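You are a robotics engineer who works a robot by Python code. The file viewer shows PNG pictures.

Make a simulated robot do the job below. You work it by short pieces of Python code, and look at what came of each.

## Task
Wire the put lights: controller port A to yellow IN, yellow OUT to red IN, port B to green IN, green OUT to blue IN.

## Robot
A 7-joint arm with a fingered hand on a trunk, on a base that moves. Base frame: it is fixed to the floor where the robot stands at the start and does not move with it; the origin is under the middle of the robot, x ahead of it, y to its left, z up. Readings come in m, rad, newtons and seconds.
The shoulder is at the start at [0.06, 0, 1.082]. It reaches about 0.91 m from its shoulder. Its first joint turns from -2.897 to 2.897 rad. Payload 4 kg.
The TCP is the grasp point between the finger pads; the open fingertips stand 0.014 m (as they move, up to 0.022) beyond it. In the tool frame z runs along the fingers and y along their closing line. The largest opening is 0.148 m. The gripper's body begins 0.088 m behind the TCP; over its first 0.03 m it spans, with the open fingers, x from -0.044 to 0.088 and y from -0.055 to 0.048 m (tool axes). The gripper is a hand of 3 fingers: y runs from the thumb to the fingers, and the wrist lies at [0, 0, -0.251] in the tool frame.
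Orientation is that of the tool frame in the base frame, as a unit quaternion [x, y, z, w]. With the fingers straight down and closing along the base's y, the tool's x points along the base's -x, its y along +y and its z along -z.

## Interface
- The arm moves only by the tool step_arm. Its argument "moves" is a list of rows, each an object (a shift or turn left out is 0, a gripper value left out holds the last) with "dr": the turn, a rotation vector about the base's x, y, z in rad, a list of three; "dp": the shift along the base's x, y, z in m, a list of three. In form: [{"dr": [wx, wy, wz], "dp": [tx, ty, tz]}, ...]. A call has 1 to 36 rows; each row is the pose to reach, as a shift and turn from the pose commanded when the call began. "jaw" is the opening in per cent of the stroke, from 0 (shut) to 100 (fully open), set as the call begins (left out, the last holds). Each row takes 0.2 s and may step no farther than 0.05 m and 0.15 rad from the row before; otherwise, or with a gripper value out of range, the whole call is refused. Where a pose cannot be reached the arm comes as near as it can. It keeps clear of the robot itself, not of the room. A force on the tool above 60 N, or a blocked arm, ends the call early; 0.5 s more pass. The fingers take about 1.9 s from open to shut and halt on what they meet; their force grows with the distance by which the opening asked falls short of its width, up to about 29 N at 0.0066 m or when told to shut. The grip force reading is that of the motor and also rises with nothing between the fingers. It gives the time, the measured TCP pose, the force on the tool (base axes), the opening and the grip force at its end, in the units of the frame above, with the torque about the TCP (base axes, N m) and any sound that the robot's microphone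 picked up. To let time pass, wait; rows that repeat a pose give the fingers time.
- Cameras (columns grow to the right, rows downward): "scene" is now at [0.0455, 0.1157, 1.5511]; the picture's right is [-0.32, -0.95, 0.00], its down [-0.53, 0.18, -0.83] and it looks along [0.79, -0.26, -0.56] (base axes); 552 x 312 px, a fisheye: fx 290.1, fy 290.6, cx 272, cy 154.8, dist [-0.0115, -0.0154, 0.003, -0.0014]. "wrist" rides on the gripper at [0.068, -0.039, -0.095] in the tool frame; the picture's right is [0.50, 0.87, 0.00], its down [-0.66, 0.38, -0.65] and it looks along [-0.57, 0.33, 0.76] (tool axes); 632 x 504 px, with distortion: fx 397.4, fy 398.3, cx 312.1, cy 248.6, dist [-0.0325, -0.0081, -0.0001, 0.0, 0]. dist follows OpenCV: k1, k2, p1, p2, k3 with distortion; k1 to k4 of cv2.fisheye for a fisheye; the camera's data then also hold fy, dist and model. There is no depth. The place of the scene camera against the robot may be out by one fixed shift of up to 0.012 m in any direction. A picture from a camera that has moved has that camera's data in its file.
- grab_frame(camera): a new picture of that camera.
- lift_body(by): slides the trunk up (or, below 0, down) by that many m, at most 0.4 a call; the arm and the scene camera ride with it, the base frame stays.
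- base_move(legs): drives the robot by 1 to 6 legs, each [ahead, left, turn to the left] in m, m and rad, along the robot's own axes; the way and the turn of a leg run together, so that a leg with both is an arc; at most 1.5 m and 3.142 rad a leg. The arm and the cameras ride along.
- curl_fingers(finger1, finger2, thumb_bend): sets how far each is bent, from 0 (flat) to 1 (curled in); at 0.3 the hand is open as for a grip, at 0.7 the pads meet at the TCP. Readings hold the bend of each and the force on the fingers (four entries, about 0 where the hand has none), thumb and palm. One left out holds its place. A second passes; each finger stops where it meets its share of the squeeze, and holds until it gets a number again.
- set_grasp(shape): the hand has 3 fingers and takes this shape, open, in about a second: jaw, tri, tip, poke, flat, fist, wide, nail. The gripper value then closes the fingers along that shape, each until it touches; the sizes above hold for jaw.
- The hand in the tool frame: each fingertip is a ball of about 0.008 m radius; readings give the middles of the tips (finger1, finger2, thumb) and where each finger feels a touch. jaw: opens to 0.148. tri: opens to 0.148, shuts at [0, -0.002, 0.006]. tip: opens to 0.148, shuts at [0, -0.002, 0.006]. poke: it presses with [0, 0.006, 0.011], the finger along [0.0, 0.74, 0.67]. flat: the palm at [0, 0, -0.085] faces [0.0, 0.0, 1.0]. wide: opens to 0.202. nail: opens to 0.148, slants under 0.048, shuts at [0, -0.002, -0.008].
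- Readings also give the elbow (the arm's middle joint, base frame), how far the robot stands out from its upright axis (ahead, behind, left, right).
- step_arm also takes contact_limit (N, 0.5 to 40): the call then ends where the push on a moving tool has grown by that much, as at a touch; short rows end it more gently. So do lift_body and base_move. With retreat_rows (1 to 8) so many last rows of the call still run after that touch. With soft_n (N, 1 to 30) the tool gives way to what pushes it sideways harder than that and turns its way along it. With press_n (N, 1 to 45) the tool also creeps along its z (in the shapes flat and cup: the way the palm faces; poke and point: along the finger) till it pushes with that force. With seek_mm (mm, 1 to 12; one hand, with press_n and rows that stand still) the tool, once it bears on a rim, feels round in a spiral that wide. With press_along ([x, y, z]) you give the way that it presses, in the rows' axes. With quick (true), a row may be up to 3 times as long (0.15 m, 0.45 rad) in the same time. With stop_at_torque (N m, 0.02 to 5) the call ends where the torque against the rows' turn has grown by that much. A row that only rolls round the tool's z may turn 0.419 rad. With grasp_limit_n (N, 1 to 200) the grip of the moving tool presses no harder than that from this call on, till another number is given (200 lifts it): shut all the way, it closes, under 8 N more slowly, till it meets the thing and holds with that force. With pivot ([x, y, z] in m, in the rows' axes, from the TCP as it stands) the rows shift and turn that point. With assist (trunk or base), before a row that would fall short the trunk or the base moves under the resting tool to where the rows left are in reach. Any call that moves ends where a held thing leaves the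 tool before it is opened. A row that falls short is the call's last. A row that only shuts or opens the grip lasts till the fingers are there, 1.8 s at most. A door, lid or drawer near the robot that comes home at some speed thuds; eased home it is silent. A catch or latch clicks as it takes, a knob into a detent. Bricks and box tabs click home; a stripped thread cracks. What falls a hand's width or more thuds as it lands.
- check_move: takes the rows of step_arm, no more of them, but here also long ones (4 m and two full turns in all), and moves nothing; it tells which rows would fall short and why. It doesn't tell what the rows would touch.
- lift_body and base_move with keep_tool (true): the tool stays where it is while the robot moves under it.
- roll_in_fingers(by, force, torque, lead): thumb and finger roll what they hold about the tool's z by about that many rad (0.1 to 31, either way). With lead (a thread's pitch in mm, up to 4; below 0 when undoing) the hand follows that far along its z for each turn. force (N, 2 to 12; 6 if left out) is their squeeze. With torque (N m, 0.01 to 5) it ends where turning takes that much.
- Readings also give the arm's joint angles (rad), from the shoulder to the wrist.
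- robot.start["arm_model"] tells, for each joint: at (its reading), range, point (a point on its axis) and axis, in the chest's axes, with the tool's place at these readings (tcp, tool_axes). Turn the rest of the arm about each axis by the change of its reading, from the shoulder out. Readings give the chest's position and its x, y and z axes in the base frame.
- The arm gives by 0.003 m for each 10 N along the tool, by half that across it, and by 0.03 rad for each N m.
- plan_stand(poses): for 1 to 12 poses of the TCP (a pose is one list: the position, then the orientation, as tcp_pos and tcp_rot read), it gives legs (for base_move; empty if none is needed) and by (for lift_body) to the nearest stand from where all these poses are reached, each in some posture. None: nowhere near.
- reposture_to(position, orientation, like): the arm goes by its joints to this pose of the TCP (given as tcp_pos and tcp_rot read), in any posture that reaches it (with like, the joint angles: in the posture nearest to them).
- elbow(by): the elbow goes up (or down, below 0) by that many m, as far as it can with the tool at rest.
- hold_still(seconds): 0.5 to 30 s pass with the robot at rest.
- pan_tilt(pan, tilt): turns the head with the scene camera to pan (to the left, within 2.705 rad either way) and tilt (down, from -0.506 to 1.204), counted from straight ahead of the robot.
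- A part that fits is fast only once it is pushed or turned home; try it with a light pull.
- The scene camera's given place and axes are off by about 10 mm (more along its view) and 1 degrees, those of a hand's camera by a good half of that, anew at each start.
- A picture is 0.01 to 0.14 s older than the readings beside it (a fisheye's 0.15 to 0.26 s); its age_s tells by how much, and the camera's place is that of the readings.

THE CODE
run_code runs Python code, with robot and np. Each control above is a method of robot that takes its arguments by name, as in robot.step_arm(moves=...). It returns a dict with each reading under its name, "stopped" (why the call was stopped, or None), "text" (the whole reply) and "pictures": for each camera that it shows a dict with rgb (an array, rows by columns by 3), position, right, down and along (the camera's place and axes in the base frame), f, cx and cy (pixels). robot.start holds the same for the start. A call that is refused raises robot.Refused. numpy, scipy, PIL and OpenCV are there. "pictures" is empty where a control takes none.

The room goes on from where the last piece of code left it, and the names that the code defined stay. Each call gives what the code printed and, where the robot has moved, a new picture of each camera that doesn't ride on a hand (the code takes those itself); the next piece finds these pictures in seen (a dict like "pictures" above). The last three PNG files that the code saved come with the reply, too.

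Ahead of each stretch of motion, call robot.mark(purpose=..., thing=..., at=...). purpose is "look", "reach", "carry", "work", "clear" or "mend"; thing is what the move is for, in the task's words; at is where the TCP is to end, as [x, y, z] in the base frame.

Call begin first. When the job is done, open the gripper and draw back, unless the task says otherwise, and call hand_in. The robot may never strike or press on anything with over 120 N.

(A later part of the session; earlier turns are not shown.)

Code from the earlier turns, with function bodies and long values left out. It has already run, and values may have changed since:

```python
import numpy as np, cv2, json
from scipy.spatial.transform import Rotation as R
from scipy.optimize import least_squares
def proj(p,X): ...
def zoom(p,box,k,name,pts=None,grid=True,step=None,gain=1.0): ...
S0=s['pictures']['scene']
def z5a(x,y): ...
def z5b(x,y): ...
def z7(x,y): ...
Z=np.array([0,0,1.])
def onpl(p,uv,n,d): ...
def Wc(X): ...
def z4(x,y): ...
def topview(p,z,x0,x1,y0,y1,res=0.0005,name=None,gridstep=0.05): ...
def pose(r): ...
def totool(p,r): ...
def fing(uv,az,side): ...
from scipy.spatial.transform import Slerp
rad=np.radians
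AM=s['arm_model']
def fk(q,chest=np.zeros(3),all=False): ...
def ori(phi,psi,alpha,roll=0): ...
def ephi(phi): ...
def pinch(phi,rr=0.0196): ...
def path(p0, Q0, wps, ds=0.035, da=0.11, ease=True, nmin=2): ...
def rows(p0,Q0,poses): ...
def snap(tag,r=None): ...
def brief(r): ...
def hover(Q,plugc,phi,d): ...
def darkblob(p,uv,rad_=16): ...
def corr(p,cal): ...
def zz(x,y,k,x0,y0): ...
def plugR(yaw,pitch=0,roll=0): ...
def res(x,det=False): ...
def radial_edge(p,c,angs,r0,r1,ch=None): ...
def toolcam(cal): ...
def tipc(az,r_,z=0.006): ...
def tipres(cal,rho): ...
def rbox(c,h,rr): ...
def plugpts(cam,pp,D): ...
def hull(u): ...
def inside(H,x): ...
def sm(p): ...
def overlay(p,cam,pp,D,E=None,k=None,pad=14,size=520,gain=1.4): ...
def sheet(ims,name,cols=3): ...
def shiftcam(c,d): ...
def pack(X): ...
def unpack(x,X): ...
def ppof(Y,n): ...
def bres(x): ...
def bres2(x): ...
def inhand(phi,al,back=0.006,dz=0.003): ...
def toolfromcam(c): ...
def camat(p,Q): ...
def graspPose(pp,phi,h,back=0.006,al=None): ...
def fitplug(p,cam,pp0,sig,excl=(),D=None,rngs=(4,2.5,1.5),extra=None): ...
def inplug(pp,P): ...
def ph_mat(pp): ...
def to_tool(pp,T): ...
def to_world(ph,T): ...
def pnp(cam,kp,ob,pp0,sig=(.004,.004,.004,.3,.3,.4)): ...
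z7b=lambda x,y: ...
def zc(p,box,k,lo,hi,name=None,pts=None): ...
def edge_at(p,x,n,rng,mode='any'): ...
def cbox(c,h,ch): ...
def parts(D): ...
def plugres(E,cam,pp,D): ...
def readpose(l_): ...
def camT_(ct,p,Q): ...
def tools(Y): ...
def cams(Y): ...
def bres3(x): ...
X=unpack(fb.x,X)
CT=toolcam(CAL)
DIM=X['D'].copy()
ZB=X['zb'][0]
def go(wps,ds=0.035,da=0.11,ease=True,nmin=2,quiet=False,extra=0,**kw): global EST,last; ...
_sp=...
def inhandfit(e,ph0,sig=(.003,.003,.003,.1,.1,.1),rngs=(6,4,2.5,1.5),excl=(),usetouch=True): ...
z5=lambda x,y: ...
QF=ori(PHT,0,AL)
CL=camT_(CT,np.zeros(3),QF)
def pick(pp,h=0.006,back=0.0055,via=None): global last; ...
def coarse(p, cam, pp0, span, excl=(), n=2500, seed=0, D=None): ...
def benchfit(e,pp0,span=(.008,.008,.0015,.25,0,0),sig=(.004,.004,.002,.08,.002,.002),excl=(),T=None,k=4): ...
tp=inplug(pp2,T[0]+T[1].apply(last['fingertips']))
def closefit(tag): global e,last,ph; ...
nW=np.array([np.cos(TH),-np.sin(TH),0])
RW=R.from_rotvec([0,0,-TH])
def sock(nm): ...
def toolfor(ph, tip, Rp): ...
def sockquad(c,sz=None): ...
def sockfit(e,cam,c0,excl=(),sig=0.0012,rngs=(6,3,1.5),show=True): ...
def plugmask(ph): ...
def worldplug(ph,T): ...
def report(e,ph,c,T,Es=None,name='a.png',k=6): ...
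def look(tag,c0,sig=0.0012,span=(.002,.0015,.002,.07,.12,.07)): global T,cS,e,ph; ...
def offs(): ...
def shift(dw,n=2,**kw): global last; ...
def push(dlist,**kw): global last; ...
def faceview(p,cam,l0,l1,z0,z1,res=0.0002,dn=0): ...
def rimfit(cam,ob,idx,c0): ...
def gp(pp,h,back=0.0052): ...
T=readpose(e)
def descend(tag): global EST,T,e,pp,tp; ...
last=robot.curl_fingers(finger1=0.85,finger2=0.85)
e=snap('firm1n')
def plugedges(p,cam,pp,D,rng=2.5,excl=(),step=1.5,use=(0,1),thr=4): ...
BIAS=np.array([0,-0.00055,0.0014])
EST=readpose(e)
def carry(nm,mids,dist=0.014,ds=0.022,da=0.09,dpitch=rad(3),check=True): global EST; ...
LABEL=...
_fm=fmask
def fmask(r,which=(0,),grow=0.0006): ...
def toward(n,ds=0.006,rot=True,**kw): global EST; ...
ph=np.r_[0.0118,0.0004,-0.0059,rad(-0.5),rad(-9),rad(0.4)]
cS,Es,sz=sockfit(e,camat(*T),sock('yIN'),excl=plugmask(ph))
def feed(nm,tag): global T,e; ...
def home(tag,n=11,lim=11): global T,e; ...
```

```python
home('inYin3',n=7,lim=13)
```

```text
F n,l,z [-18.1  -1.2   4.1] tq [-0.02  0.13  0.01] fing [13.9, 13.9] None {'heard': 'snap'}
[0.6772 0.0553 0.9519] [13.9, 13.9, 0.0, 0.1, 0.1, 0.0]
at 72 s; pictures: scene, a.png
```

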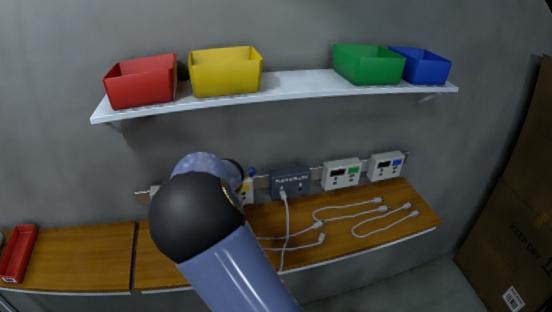

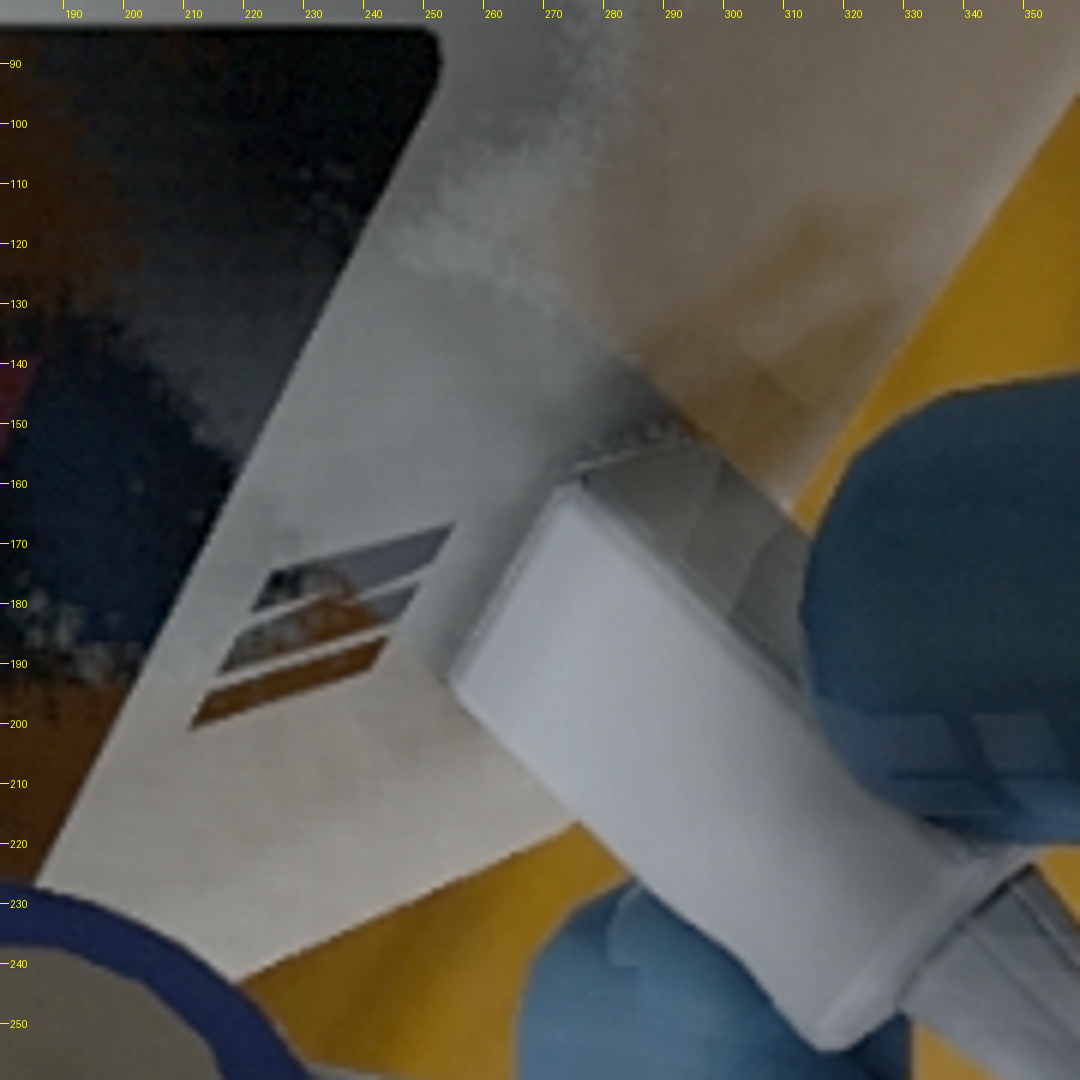

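```python
def release(nm,back=None):
    global last,e,EST,T
    F=-RW.inv().apply(last['wrist_force'])[0]; b=back or min(9.5,0.5*F+1.5)
    robot.mark(purpose='clear',thing='cable plug in '+LABEL[nm],at=[float(v) for v in T[0]-nW*0.04+Z*0.036])
    push([(-b/2,0,0),(-b,0,0)])
    last=robot.curl_fingers(finger1=0.63,finger2=0.63); print(last['finger forces'],last['wrist_force'])
    e=snap('rel'+nm); EST=readpose(e)
    go([(EST[0]-nW*0.012+Z*0.016,EST[1]),(EST[0]-nW*0.035+Z*0.036,EST[1])],ds=0.014,quiet=True)
    e=snap('off'+nm); EST=T=readpose(e); zoom(e['w'],(0,0,632,504),2,'a.png',step=50,gain=1.3)
release('yIN')
zoom(e['s'],(240,170,400,300),9,'b.png',gain=1.3)
```

```text
F n,l,z [-4.2  0.   1. ] tq [-0.03  0.04 -0.05] fing [11.2, 11.2] None {}
[0.1, 0.0, 0.0, 0.0, 0.1, 0.0] [0.6, 0.2, 0.2]
rows 5 read-target mm [-1.4 -1.4 -0.4] deg [0.07 0.1  0.13]
at 75 s; pictures: scene, a.png, b.png
```

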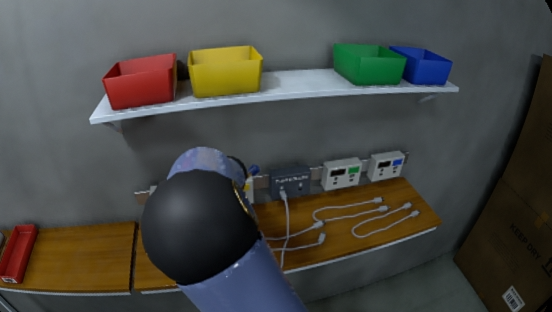

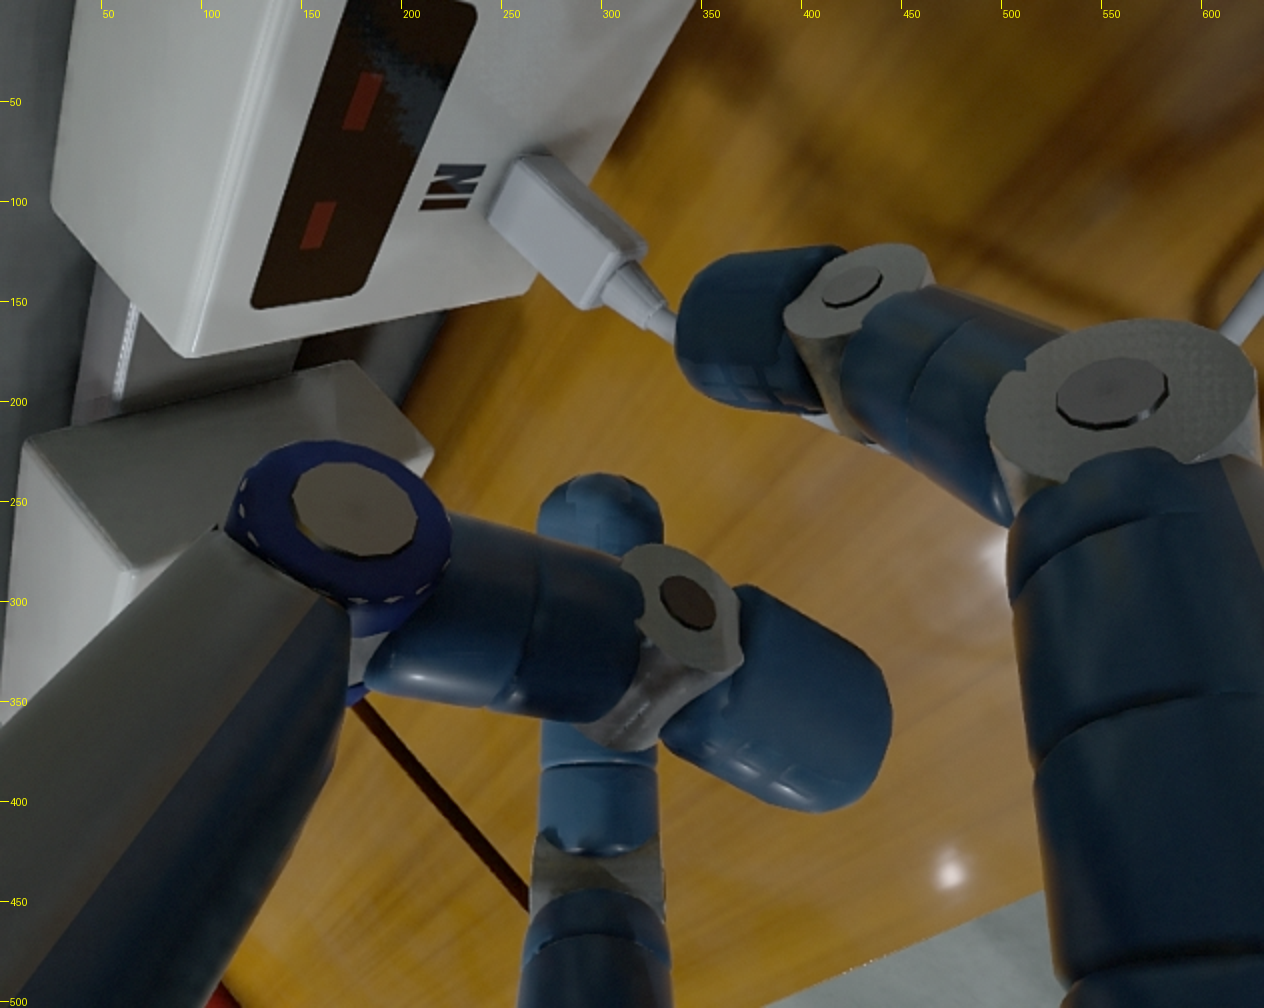

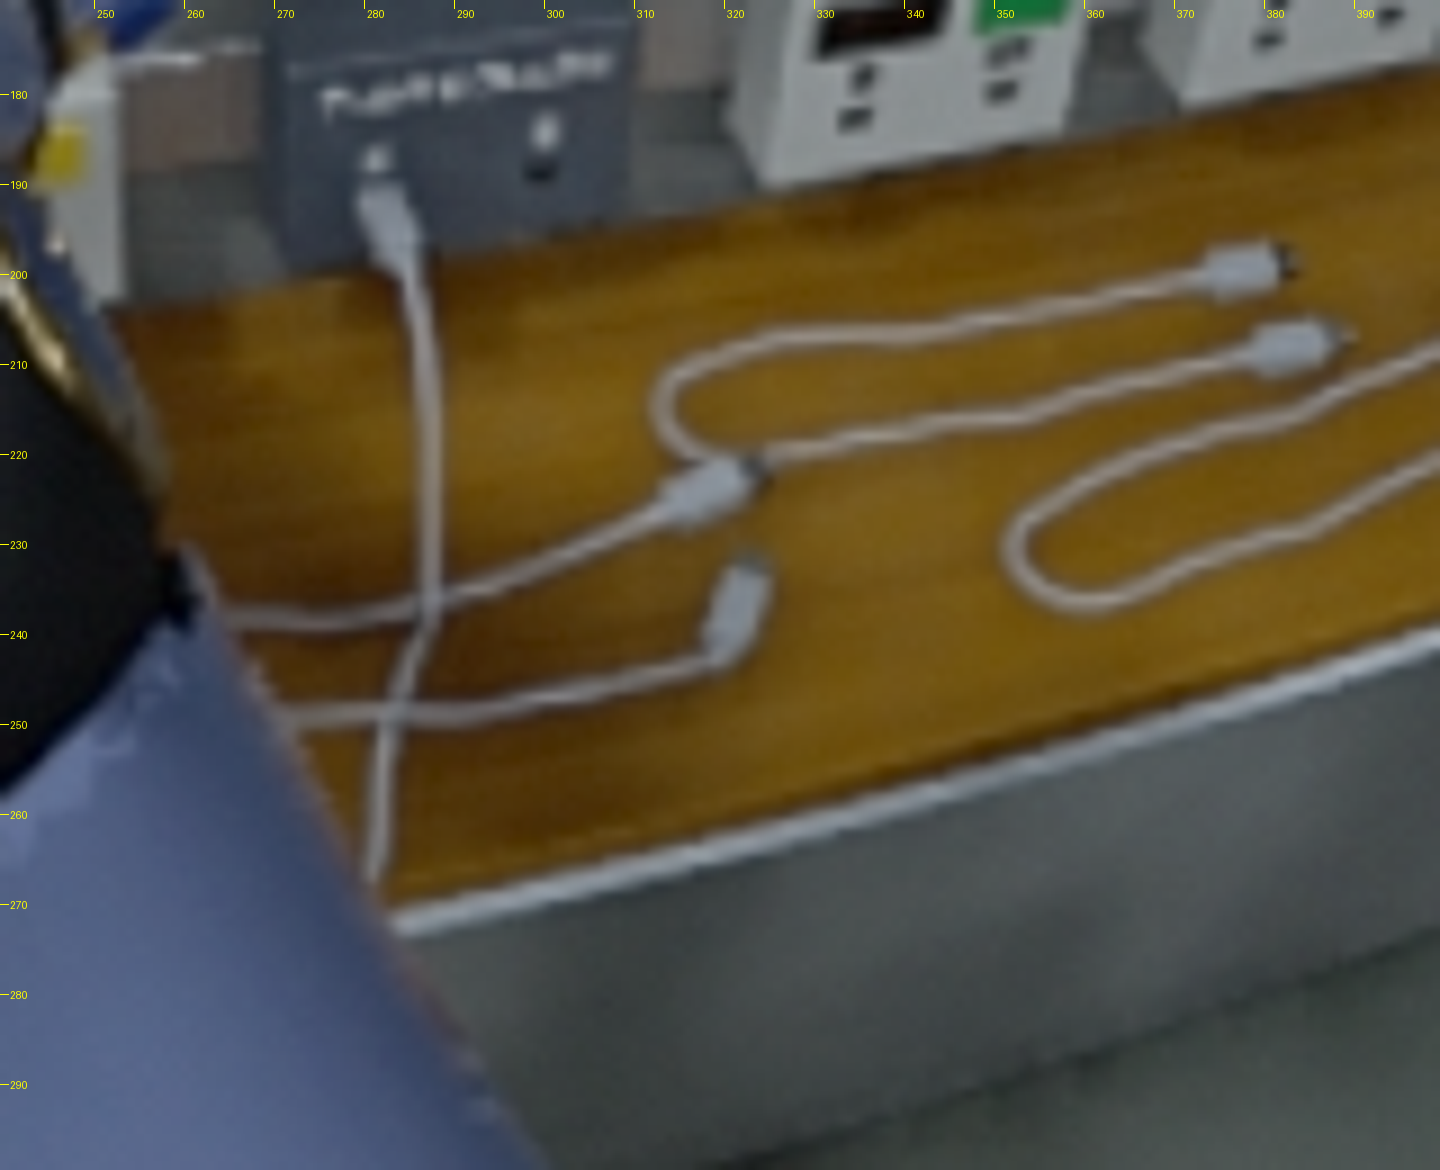

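```python
pts3=[sock('gOUT'),sock('gIN'),sock('B'),sock('A'),sock('rOUT'),sock('rIN'),sock('yIN'),sock('yOUT'),sock('bIN'),sock('bOUT')]
z10=lambda x,y: zz(x,y,10,130,160)
obs=[z7(1058,281),z7(945,303),z7(702,342),z7(572,366),z10(538,468),z10(343,493),z10(932,414),z10(1131,384),z7(1267,241),z7(1361,223)]
for n_,o_ in (('1n',z7(202,840)),('1f',z7(222,684)),('2n',z7(828,630))): pts3.append(ppof(X,n_)[:3]); obs.append(o_)
pts3=np.array(pts3);obs=np.array(obs)
fs=least_squares(lambda x: np.r_[(proj(corr(S0,x),pts3)-obs).ravel()/0.3,x/[.012,.012,.03,.02,.02,.02]],np.zeros(6),x_scale=0.01,loss='soft_l1'); SCAL=fs.x; print(SCAL,np.round(fs.fun[:-6]*0.3,1))
def smap(e,name,x0=0.42,x1=0.72,y0=-0.65,y1=0.15,res=0.0005):
    return topview(corr(e['s'],SCAL),ZB+0.006,x0,x1,y0,y1,res=res,name=name)
smap(e,'a.png'); smap(e,'b.png',0.48,0.64,-0.28,-0.1,0.0002)
```

```text
[ 0.0008  0.0084  0.0205 -0.0069 -0.0078 -0.0158] [ 0.1  0.   0.1 -0.2 -0.   0.4 -0.   0.  -0.1 -0.   0.  -0.1  0.1 -0.1 -0.1 -0.  -0.   0.  -0.  -0.1  0.1 -0.   0.1  0.2 -0.3 -0.1]
at 75 s; pictures: a.png, b.png
```

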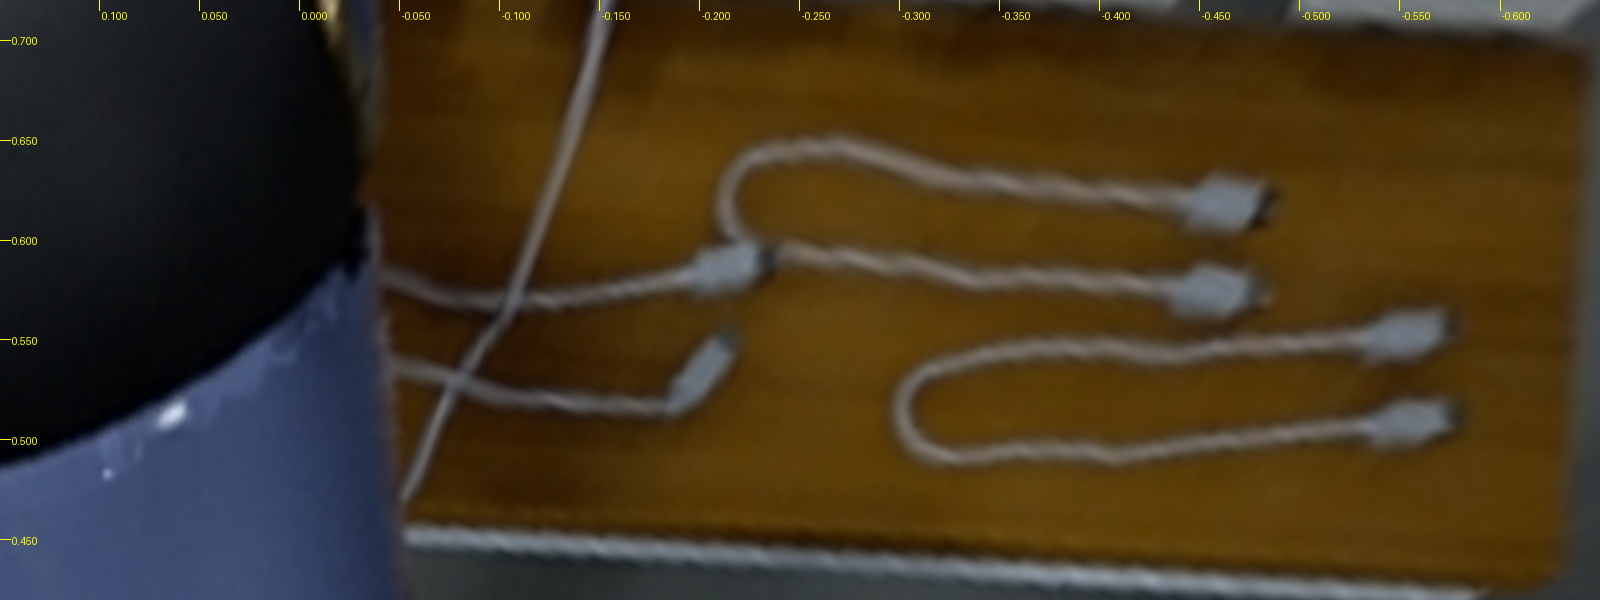

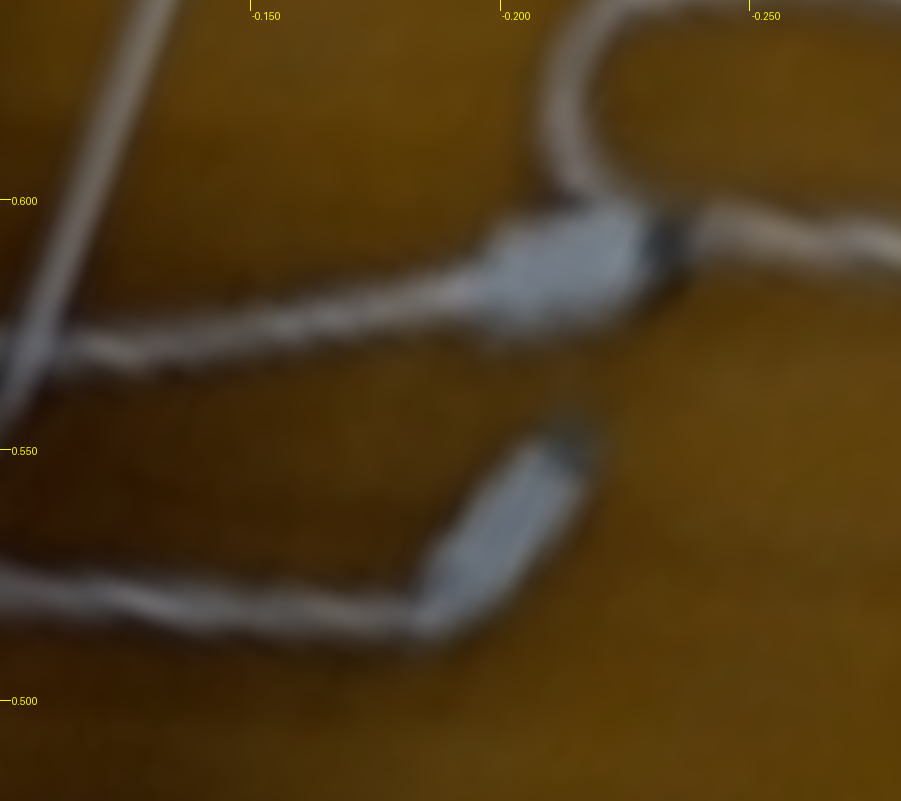

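```python
pp=np.array([0.533,-0.200,ZB+DIM[2]/2,rad(-38),0,0]); PP2f=np.array([0.586,-0.2115,ZB+DIM[2]/2,rad(-78),0,0])
pc,Qc=gp(pp,0.03); Qh=Slerp([0,1],R.concatenate([EST[1],Qc]))
wps=[(np.array([0.575,-0.06,0.99]),Qh(0.4)),(pc+[0.003,0.012,0.04],Qh(0.95)),(pc,Qc)]
PHN=np.r_[0.0118,0.0,-0.006,0,rad(-7),0]
pr,Qr=toolfor(PHN,sock('rIN'),RW); pf,Qf=gp(PP2f,0.01); py,Qy=toolfor(PHN,sock('yOUT'),RW)
def cm(w): 
    t=robot.check_move(moves=rows(*EST,w))['text']; print(t.split('\nfingertips')[0])
cm(wps+[(pc+[0,0,0.1],Qc),(pr-nW*0.05,Qr),(pr+nW*0.015,Qr)])
cm(wps+[(pc+[0,0,0.1],Qc),(pr-nW*0.05,Qr),(pr+nW*0.015,Qr),(pr-nW*0.05+Z*0.04,Qr),(pf+Z*0.1,Qf),(pf,Qf),(pf+Z*0.1,Qf),(py-nW*0.04,Qy),(py+nW*0.015,Qy)])
print(last['joint angles'])
def ik(p,Q,q0,chest,wq=None):
    q0=np.array(q0,float); lo,hi=np.array(AM['range']).T
    def rs(q):
        P,Qq=fk(q,chest); return np.r_[(P-p)*100,(Qq*Q.inv()).as_rotvec()*30,(q-q0)*0.05]
    f=least_squares(rs,np.clip(q0,lo+1e-3,hi-1e-3),bounds=(lo,hi)); return f.x,np.linalg.norm(f.fun[:6])
def simpath(w,q=None,chest=None,show=4):
    q=np.array(last['joint angles']) if q is None else q; chest=np.array(last['chest position']) if chest is None else chest
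    P0=EST
    for W_ in w:
        for p_,Q_ in path(*P0,[W_],ds=0.04,da=0.12,ease=False): q,er=ik(p_,Q_,q,chest)
        print(np.round(W_[0],3),np.round(q,2),round(er,3)); P0=W_
    return q
simpath(wps+[(pc+[0,0,0.1],Qc),(pr-nW*0.05,Qr),(pr+nW*0.015,Qr),(pr-nW*0.05+Z*0.04,Qr),(pf+Z*0.1,Qf),(pf,Qf),(pf+Z*0.1,Qf),(py-nW*0.04,Qy),(py+nW*0.015,Qy)]);
```

```text
every row is in reach
every row is in reach
[-0.787, 0.562, -0.843, 1.866, 0.953, 0.382, 2.52]
[ 0.575 -0.06   0.99 ] [-0.74  0.38 -0.91  2.14  0.99  0.17  2.46] 0.0
[ 0.531 -0.184  0.94 ] [-0.05  0.37 -0.33  2.26  0.77 -0.23  2.74] 0.0
[ 0.528 -0.196  0.9  ] [ 0.1   0.47 -0.19  2.27  0.61 -0.35  2.91] 0.0
[ 0.528 -0.196  1.   ] [-0.14  0.23 -0.45  2.22  1.64 -0.17  1.84] 0.001
[0.621 0.242 0.949] [-0.45  0.6   0.13  1.71  2.15 -0.5   1.41] 0.0
[0.686 0.238 0.949] [-0.34  0.74  0.21  1.45  2.24 -0.57  1.2 ] 0.0
[0.621 0.242 0.989] [-0.39  0.54  0.21  1.68  2.23 -0.58  1.29] 0.0
[ 0.585 -0.206  0.98 ] [-0.1   0.6  -0.24  1.67  2.3  -0.83  1.85] 0.0
[ 0.585 -0.206  0.88 ] [-0.13  0.8  -0.29  1.7   2.22 -0.66  2.06] 0.0
[ 0.585 -0.206  0.98 ] [-0.1   0.6  -0.24  1.67  2.31 -0.83  1.84] 0.0
[0.616 0.001 0.949] [ 0.16  0.43  0.22  2.01  2.08 -0.15  1.09] 0.0
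[ 0.671 -0.002  0.949] [ 0.27  0.57  0.37  1.8   2.18 -0.27  0.91] 0.0
at 75 s; pictures: scene
```

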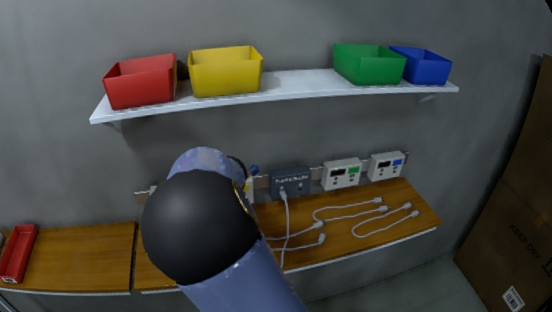

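```python
robot.mark(purpose='reach',thing='cable plug for red IN',at=[float(v) for v in gp(pp,0.009)[0]])
go(wps,ds=0.03,da=0.1,quiet=True); print(last['joint angles'],last['wrist_force'])
e=snap('over2n'); T=readpose(e); print(T[0]-EST[0])
zoom(e['w'],(0,0,632,504),2,'b.png',step=50,gain=1.3)
pp,im=benchfit(e,pp); im.save('a.png')
print('tips',inplug(pp,T[0]+T[1].apply(last['fingertips']))*1e3)
```

```text
rows 14 read-target mm [ 0.4  1.5 -0.8] deg [ 0.11 -0.15 -0.01] 
[0.234, 0.469, -0.031, 2.267, 0.719, -0.396, 2.775] [0.0, 0.1, 0.1]
[ 0.0011  0.0021 -0.0007]
coarse score 2.69
fit n 107 rms 0.3 d mm [ 0.32  0.14 -0.76] deg [-0.3  0.  -0. ] sd [0.4  0.08 0.54 0.23 0.11 0.11]
plug [ 0.532  -0.1999  0.8668] [-39.6   0.   -0. ]
tips [[ -9.2446 -15.5177  21.5656]
 [ -9.1959  21.0971  21.8596]
 [-52.1177   1.1301  42.0929]]
at 78 s; pictures: scene, b.png, a.png
```

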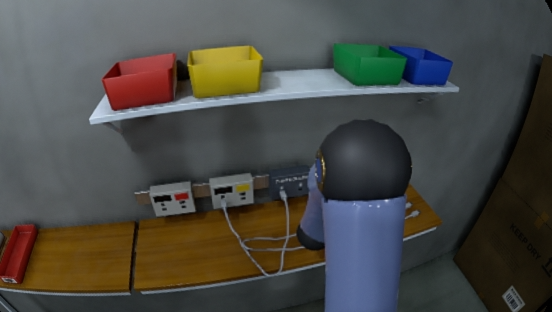

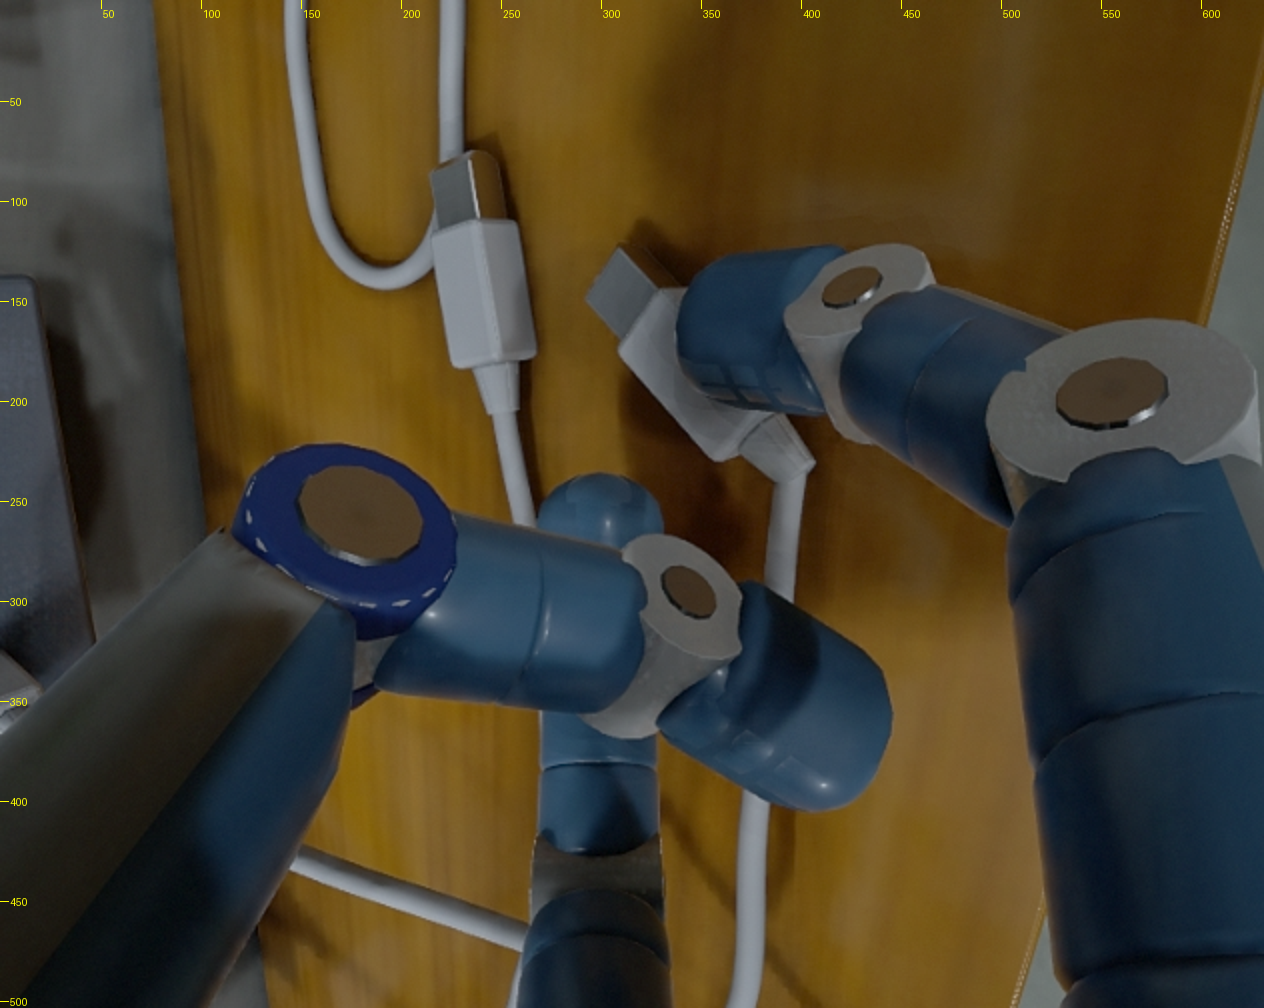

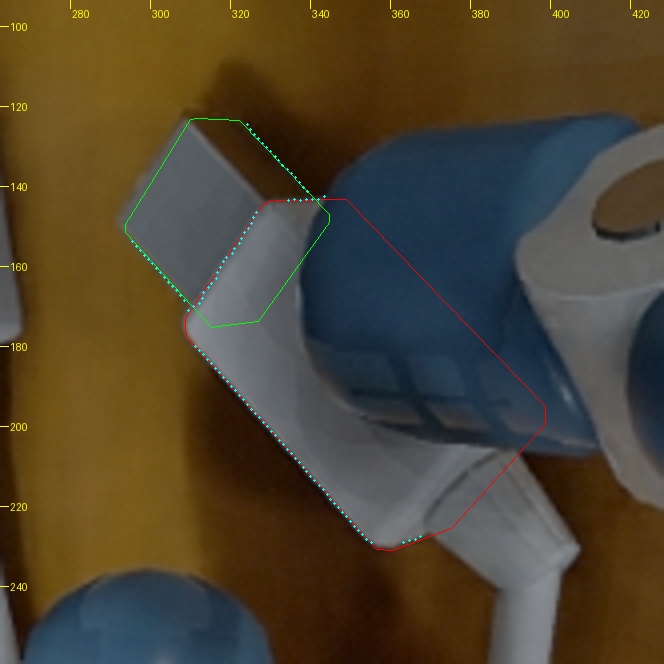

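```python
NS=3
def sync(reset=False):
    global EST,NS
    NS=1 if reset else min(NS+1,4); EST=(EST[0]+(T[0]-EST[0])/NS, EST[1] if NS>1 else T[1]); print('actual-commanded mm',np.round((T[0]-EST[0])*1e3,1))
EST=(T[0]-np.array([0.0003,0.0009,0]),EST[1])
PP2f,imf=benchfit(e,PP2f); imf.save('c.png')
def descend(tag):
    global EST,e,T,pp,tp
    pc,Qc=gp(pp,0.003,back=0.0058); z0=EST[0][2]; pa=pc.copy(); pa[2]=min(z0-0.002,pc[2]+0.018)
    go([(pa,Qc),(pc,Qc)],ds=0.003,da=0.05,ease=False,contact_limit=5,quiet=True); print(last['wrist_force'],last['finger forces'])
    e=snap(tag); T=readpose(e); pp,im1=benchfit(e,pp,span=(.004,.004,.0015,.1,0,0))
    tp=inplug(pp,T[0]+T[1].apply(last['fingertips'])); print('tips',np.round(tp*1e3,1).tolist()); im1.save('b.png')
    return abs(tp[:2,1].mean())<0.0013 and -0.0115<tp[:2,0].mean()<-0.005 and last['wrist_force'][2]>2.5 and tp[:2,2].max()<0.0045
def closefit(tag):
    global last,e,ph,T
    last=robot.curl_fingers(finger1=0.85,finger2=0.85); print(last['wrist_force'],last['finger forces'])
    if max(last['finger forces'][:2])<7.5:
        last=robot.curl_fingers(finger1=0.88,finger2=0.88); print(last['wrist_force'],last['finger forces'])
    e=snap(tag); T=readpose(e); tl=QF.apply(np.array(last['touch'][:2])).mean(0)
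    ph=coarse(e['w'],CL,np.r_[tl+[0.009,0,-0.003],0,0,0],(.004,.002,.003,.12,.15,.2),fmask(last)); ph,im=inhandfit(e,ph,rngs=(2.5,2,1.5)); im.save('a.png')
if descend('touch2n'): closefit('pinch2n')
```

```text
coarse score 3.85
fit n 144 rms 0.56 d mm [ 0.1  -0.23 -0.13] deg [ 0.3 -0.   0. ] sd [0.4  0.06 0.38 0.33 0.11 0.12]
plug [ 0.5852 -0.2115  0.866 ] [-80.2  -0.    0. ]
rows 9 read-target mm [ 0.5 -0.7  8.7] deg [-0.15 -0.36  0.01] stopped in row 9: the force on the tool changed by as much as was aske
[2.1, -0.4, 9.0] [4.7, 3.8, 0.1, 0.0, 0.0, 0.0]
coarse score 3.32
fit n 142 rms 0.4 d mm [ 0.04  0.08 -0.37] deg [ 0.3 -0.   0. ] sd [0.22 0.05 0.26 0.23 0.12 0.12]
plug [ 0.533  -0.1998  0.8663] [-39.7  -0.    0. ]
tips [[-9.9, -17.3, 2.6], [-9.0, 15.8, 2.7], [-51.9, -1.1, 24.6]]
[0.0, -0.5, -0.7] [6.0, 5.9, 0.0, 0.1, 0.1, 0.0]
[-0.6, 0.8, 0.0] [10.2, 10.3, 0.0, 0.1, 0.0, 0.1]
coarse score 3.04
fit n 125 rms 0.32 d mm [-0.39 -0.28  0.31] deg [0.5 0.4 3.8] sd [0.23 0.21 0.3  0.69 1.07 1.19]
in hand mm [11.3 -0.6 -6.1] yaw pitch roll [-2.6 -7.4  3.6]
touch in plug [[-9.6, -7.7, 3.6], [-10.3, 7.9, 3.4]]
tips in plug [[-8.7, -12.8, 3.9], [-9.0, 12.4, 3.1], [-55.3, -0.7, 22.7]]
at 83 s; pictures: scene, c.png, b.png, a.png
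```

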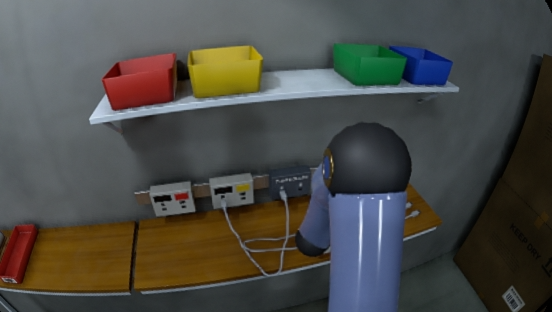

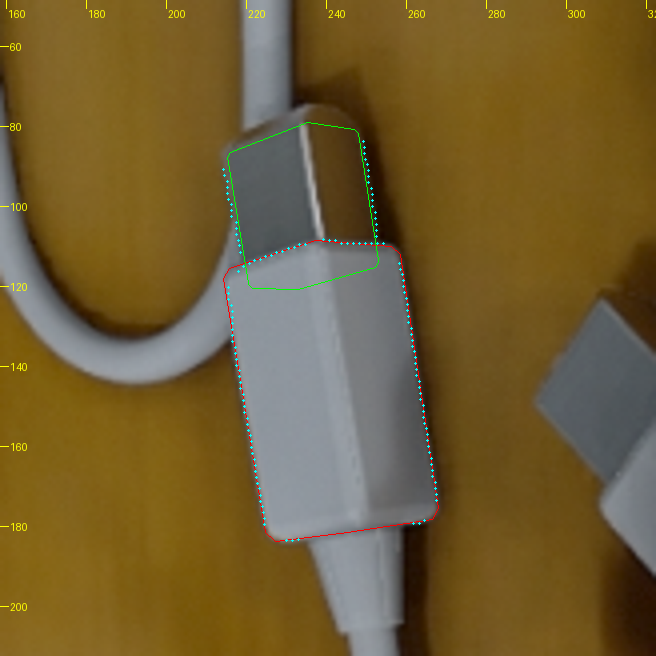

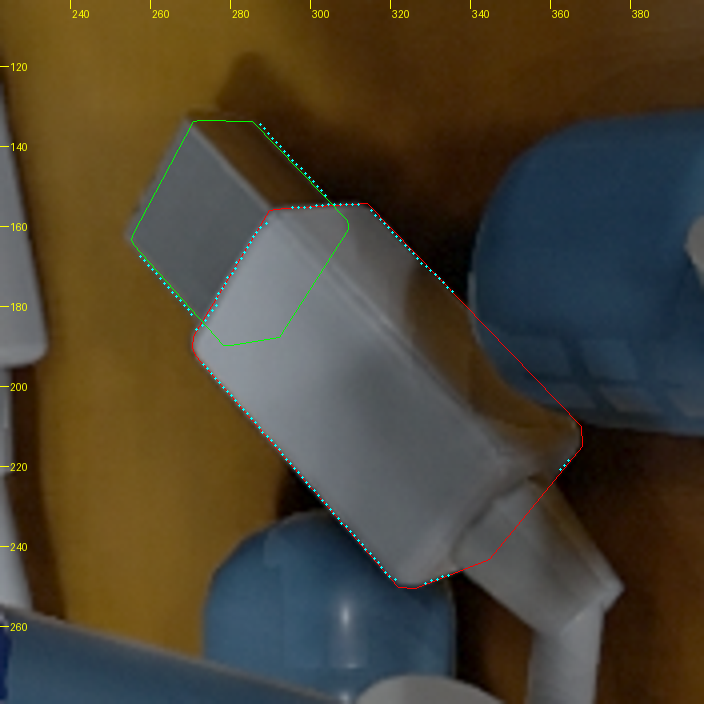

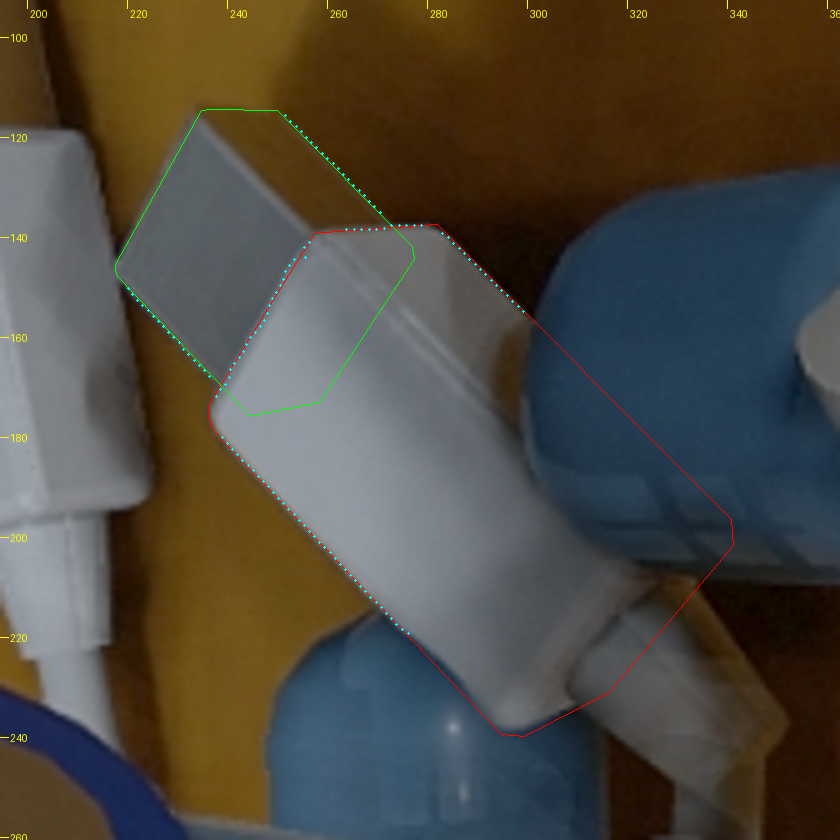

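```python
def fmask(r,which=(0,),grow=0.0006):
    out=_fm(r,which,grow); tc=r.get('touch')
    if tc and tc[1] and abs(tc[1][0])<0.011 and r['finger forces'][1]>4 and tc[1][2]<0.009:
        out.append(hull(proj(CT,np.array(tc[1])+QF.inv().apply([0.001,0,0.0015])+_sp*0.0042)))
    return out
ph,im=inhandfit(e,ph,rngs=(2,1.5)); im.save('b.png')
zoom(e['s'],(205,185,315,285),12,'a.png',gain=1.4)
```

```text
fit n 129 rms 0.35 d mm [ 0.28  0.16 -0.23] deg [ 0.6  0.9 -0.5] sd [0.19 0.19 0.27 0.68 1.04 1.16]
in hand mm [11.6 -0.5 -6.3] yaw pitch roll [-2.  -6.5  3.2]
touch in plug [[-10.0, -7.8, 3.7], [-10.5, 7.8, 3.5]]
tips in plug [[-9.2, -12.9, 3.9], [-9.2, 12.3, 3.3], [-55.9, -0.5, 22.0]]
at 83 s; pictures: b.png, a.png
```

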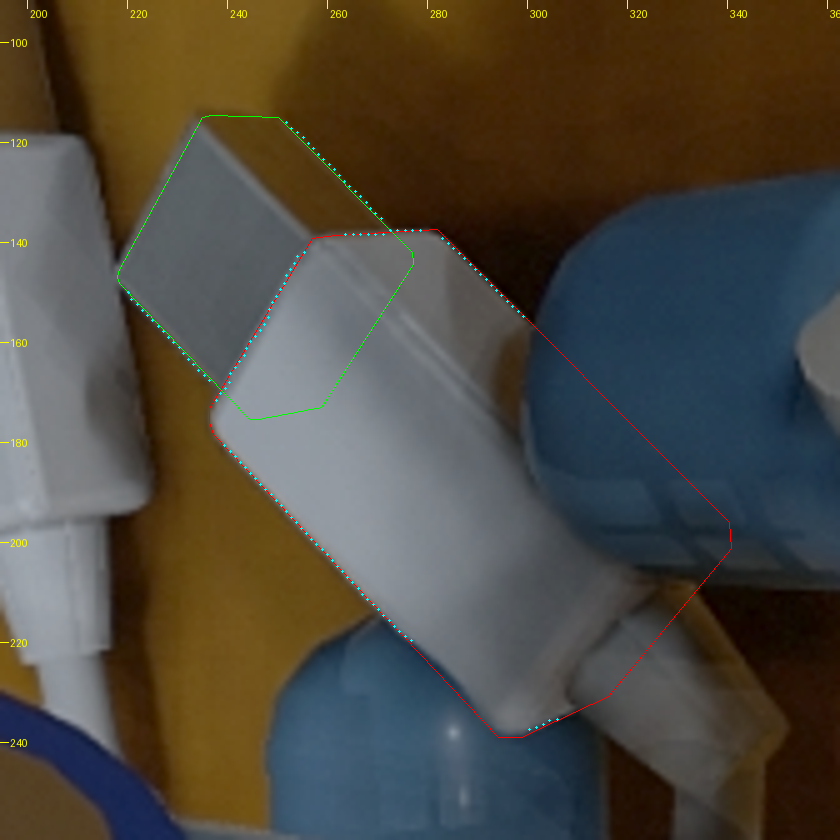

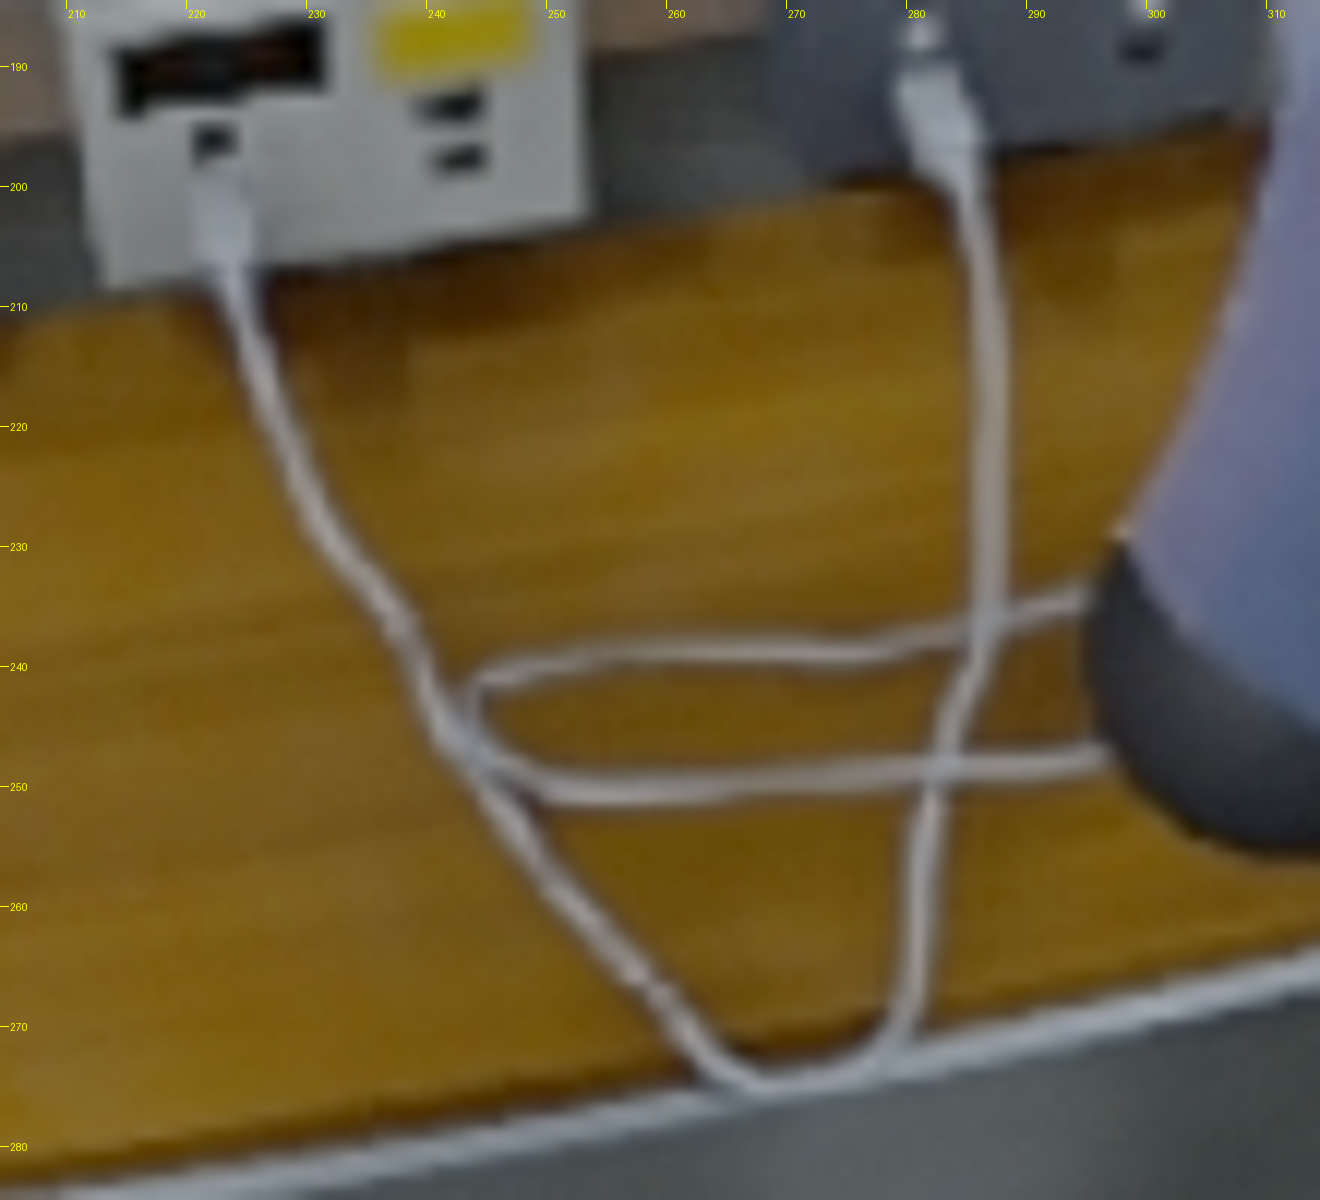

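```python
EST=T; NS=1
carry('rIN',lambda pt:[(EST[0]+[-0.002,0.008,0.045],0.04),(np.array([0.54,-0.09,0.985]),0.4),(np.array([0.565,0.08,0.99]),0.8),(pt-nW*0.035+[0,-0.025,0.012],0.98)],ds=0.026,dpitch=rad(2))
look('preRin',sock('rIN'),span=(.003,.002,.003,.12,.2,.12)); sync(); zoom(e['s'],(140,170,400,300),6,'c.png',gain=1.3)
```

```text
every row is in reach
rows 26 read-target mm [-0.9 -0.3 -0.7] deg [ 0.19 -0.11  0.08] 
[0.2, 0.5, 0.0] [10.2, 10.2, 0.0, 0.0, 0.0, 0.0] [-0.328, 0.693, 0.262, 1.532, 2.197, -0.609, 1.211]
coarse score 2.5
fit n 123 rms 0.42 d mm [-0.19 -0.13  0.34] deg [0.7 2.3 3.4] sd [0.24 0.24 0.34 0.84 1.26 1.24]
in hand mm [11.7 -0.6 -6.3] yaw pitch roll [-2.5 -6.6  7.2]
touch in plug [[-9.8, -7.7, 3.8], [-9.8, 7.4, 2.8]]
tips in plug [[-9.1, -12.5, 4.8], [-9.4, 12.6, 2.5], [-55.9, 0.6, 22.1]]
socket n [15 34 16 36] rms 0.13 shift n,l,z mm [-0.13 -1.87 -0.38] size [13.09  8.98]
tip-socket n,l,z mm [-13.94   1.13   0.56] yaw pitch roll [-0.6  1.8  4.1]
actual-commanded mm [-0.1  0.1 -0.2]
at 88 s; pictures: scene, b.png, a.png, c.png
```

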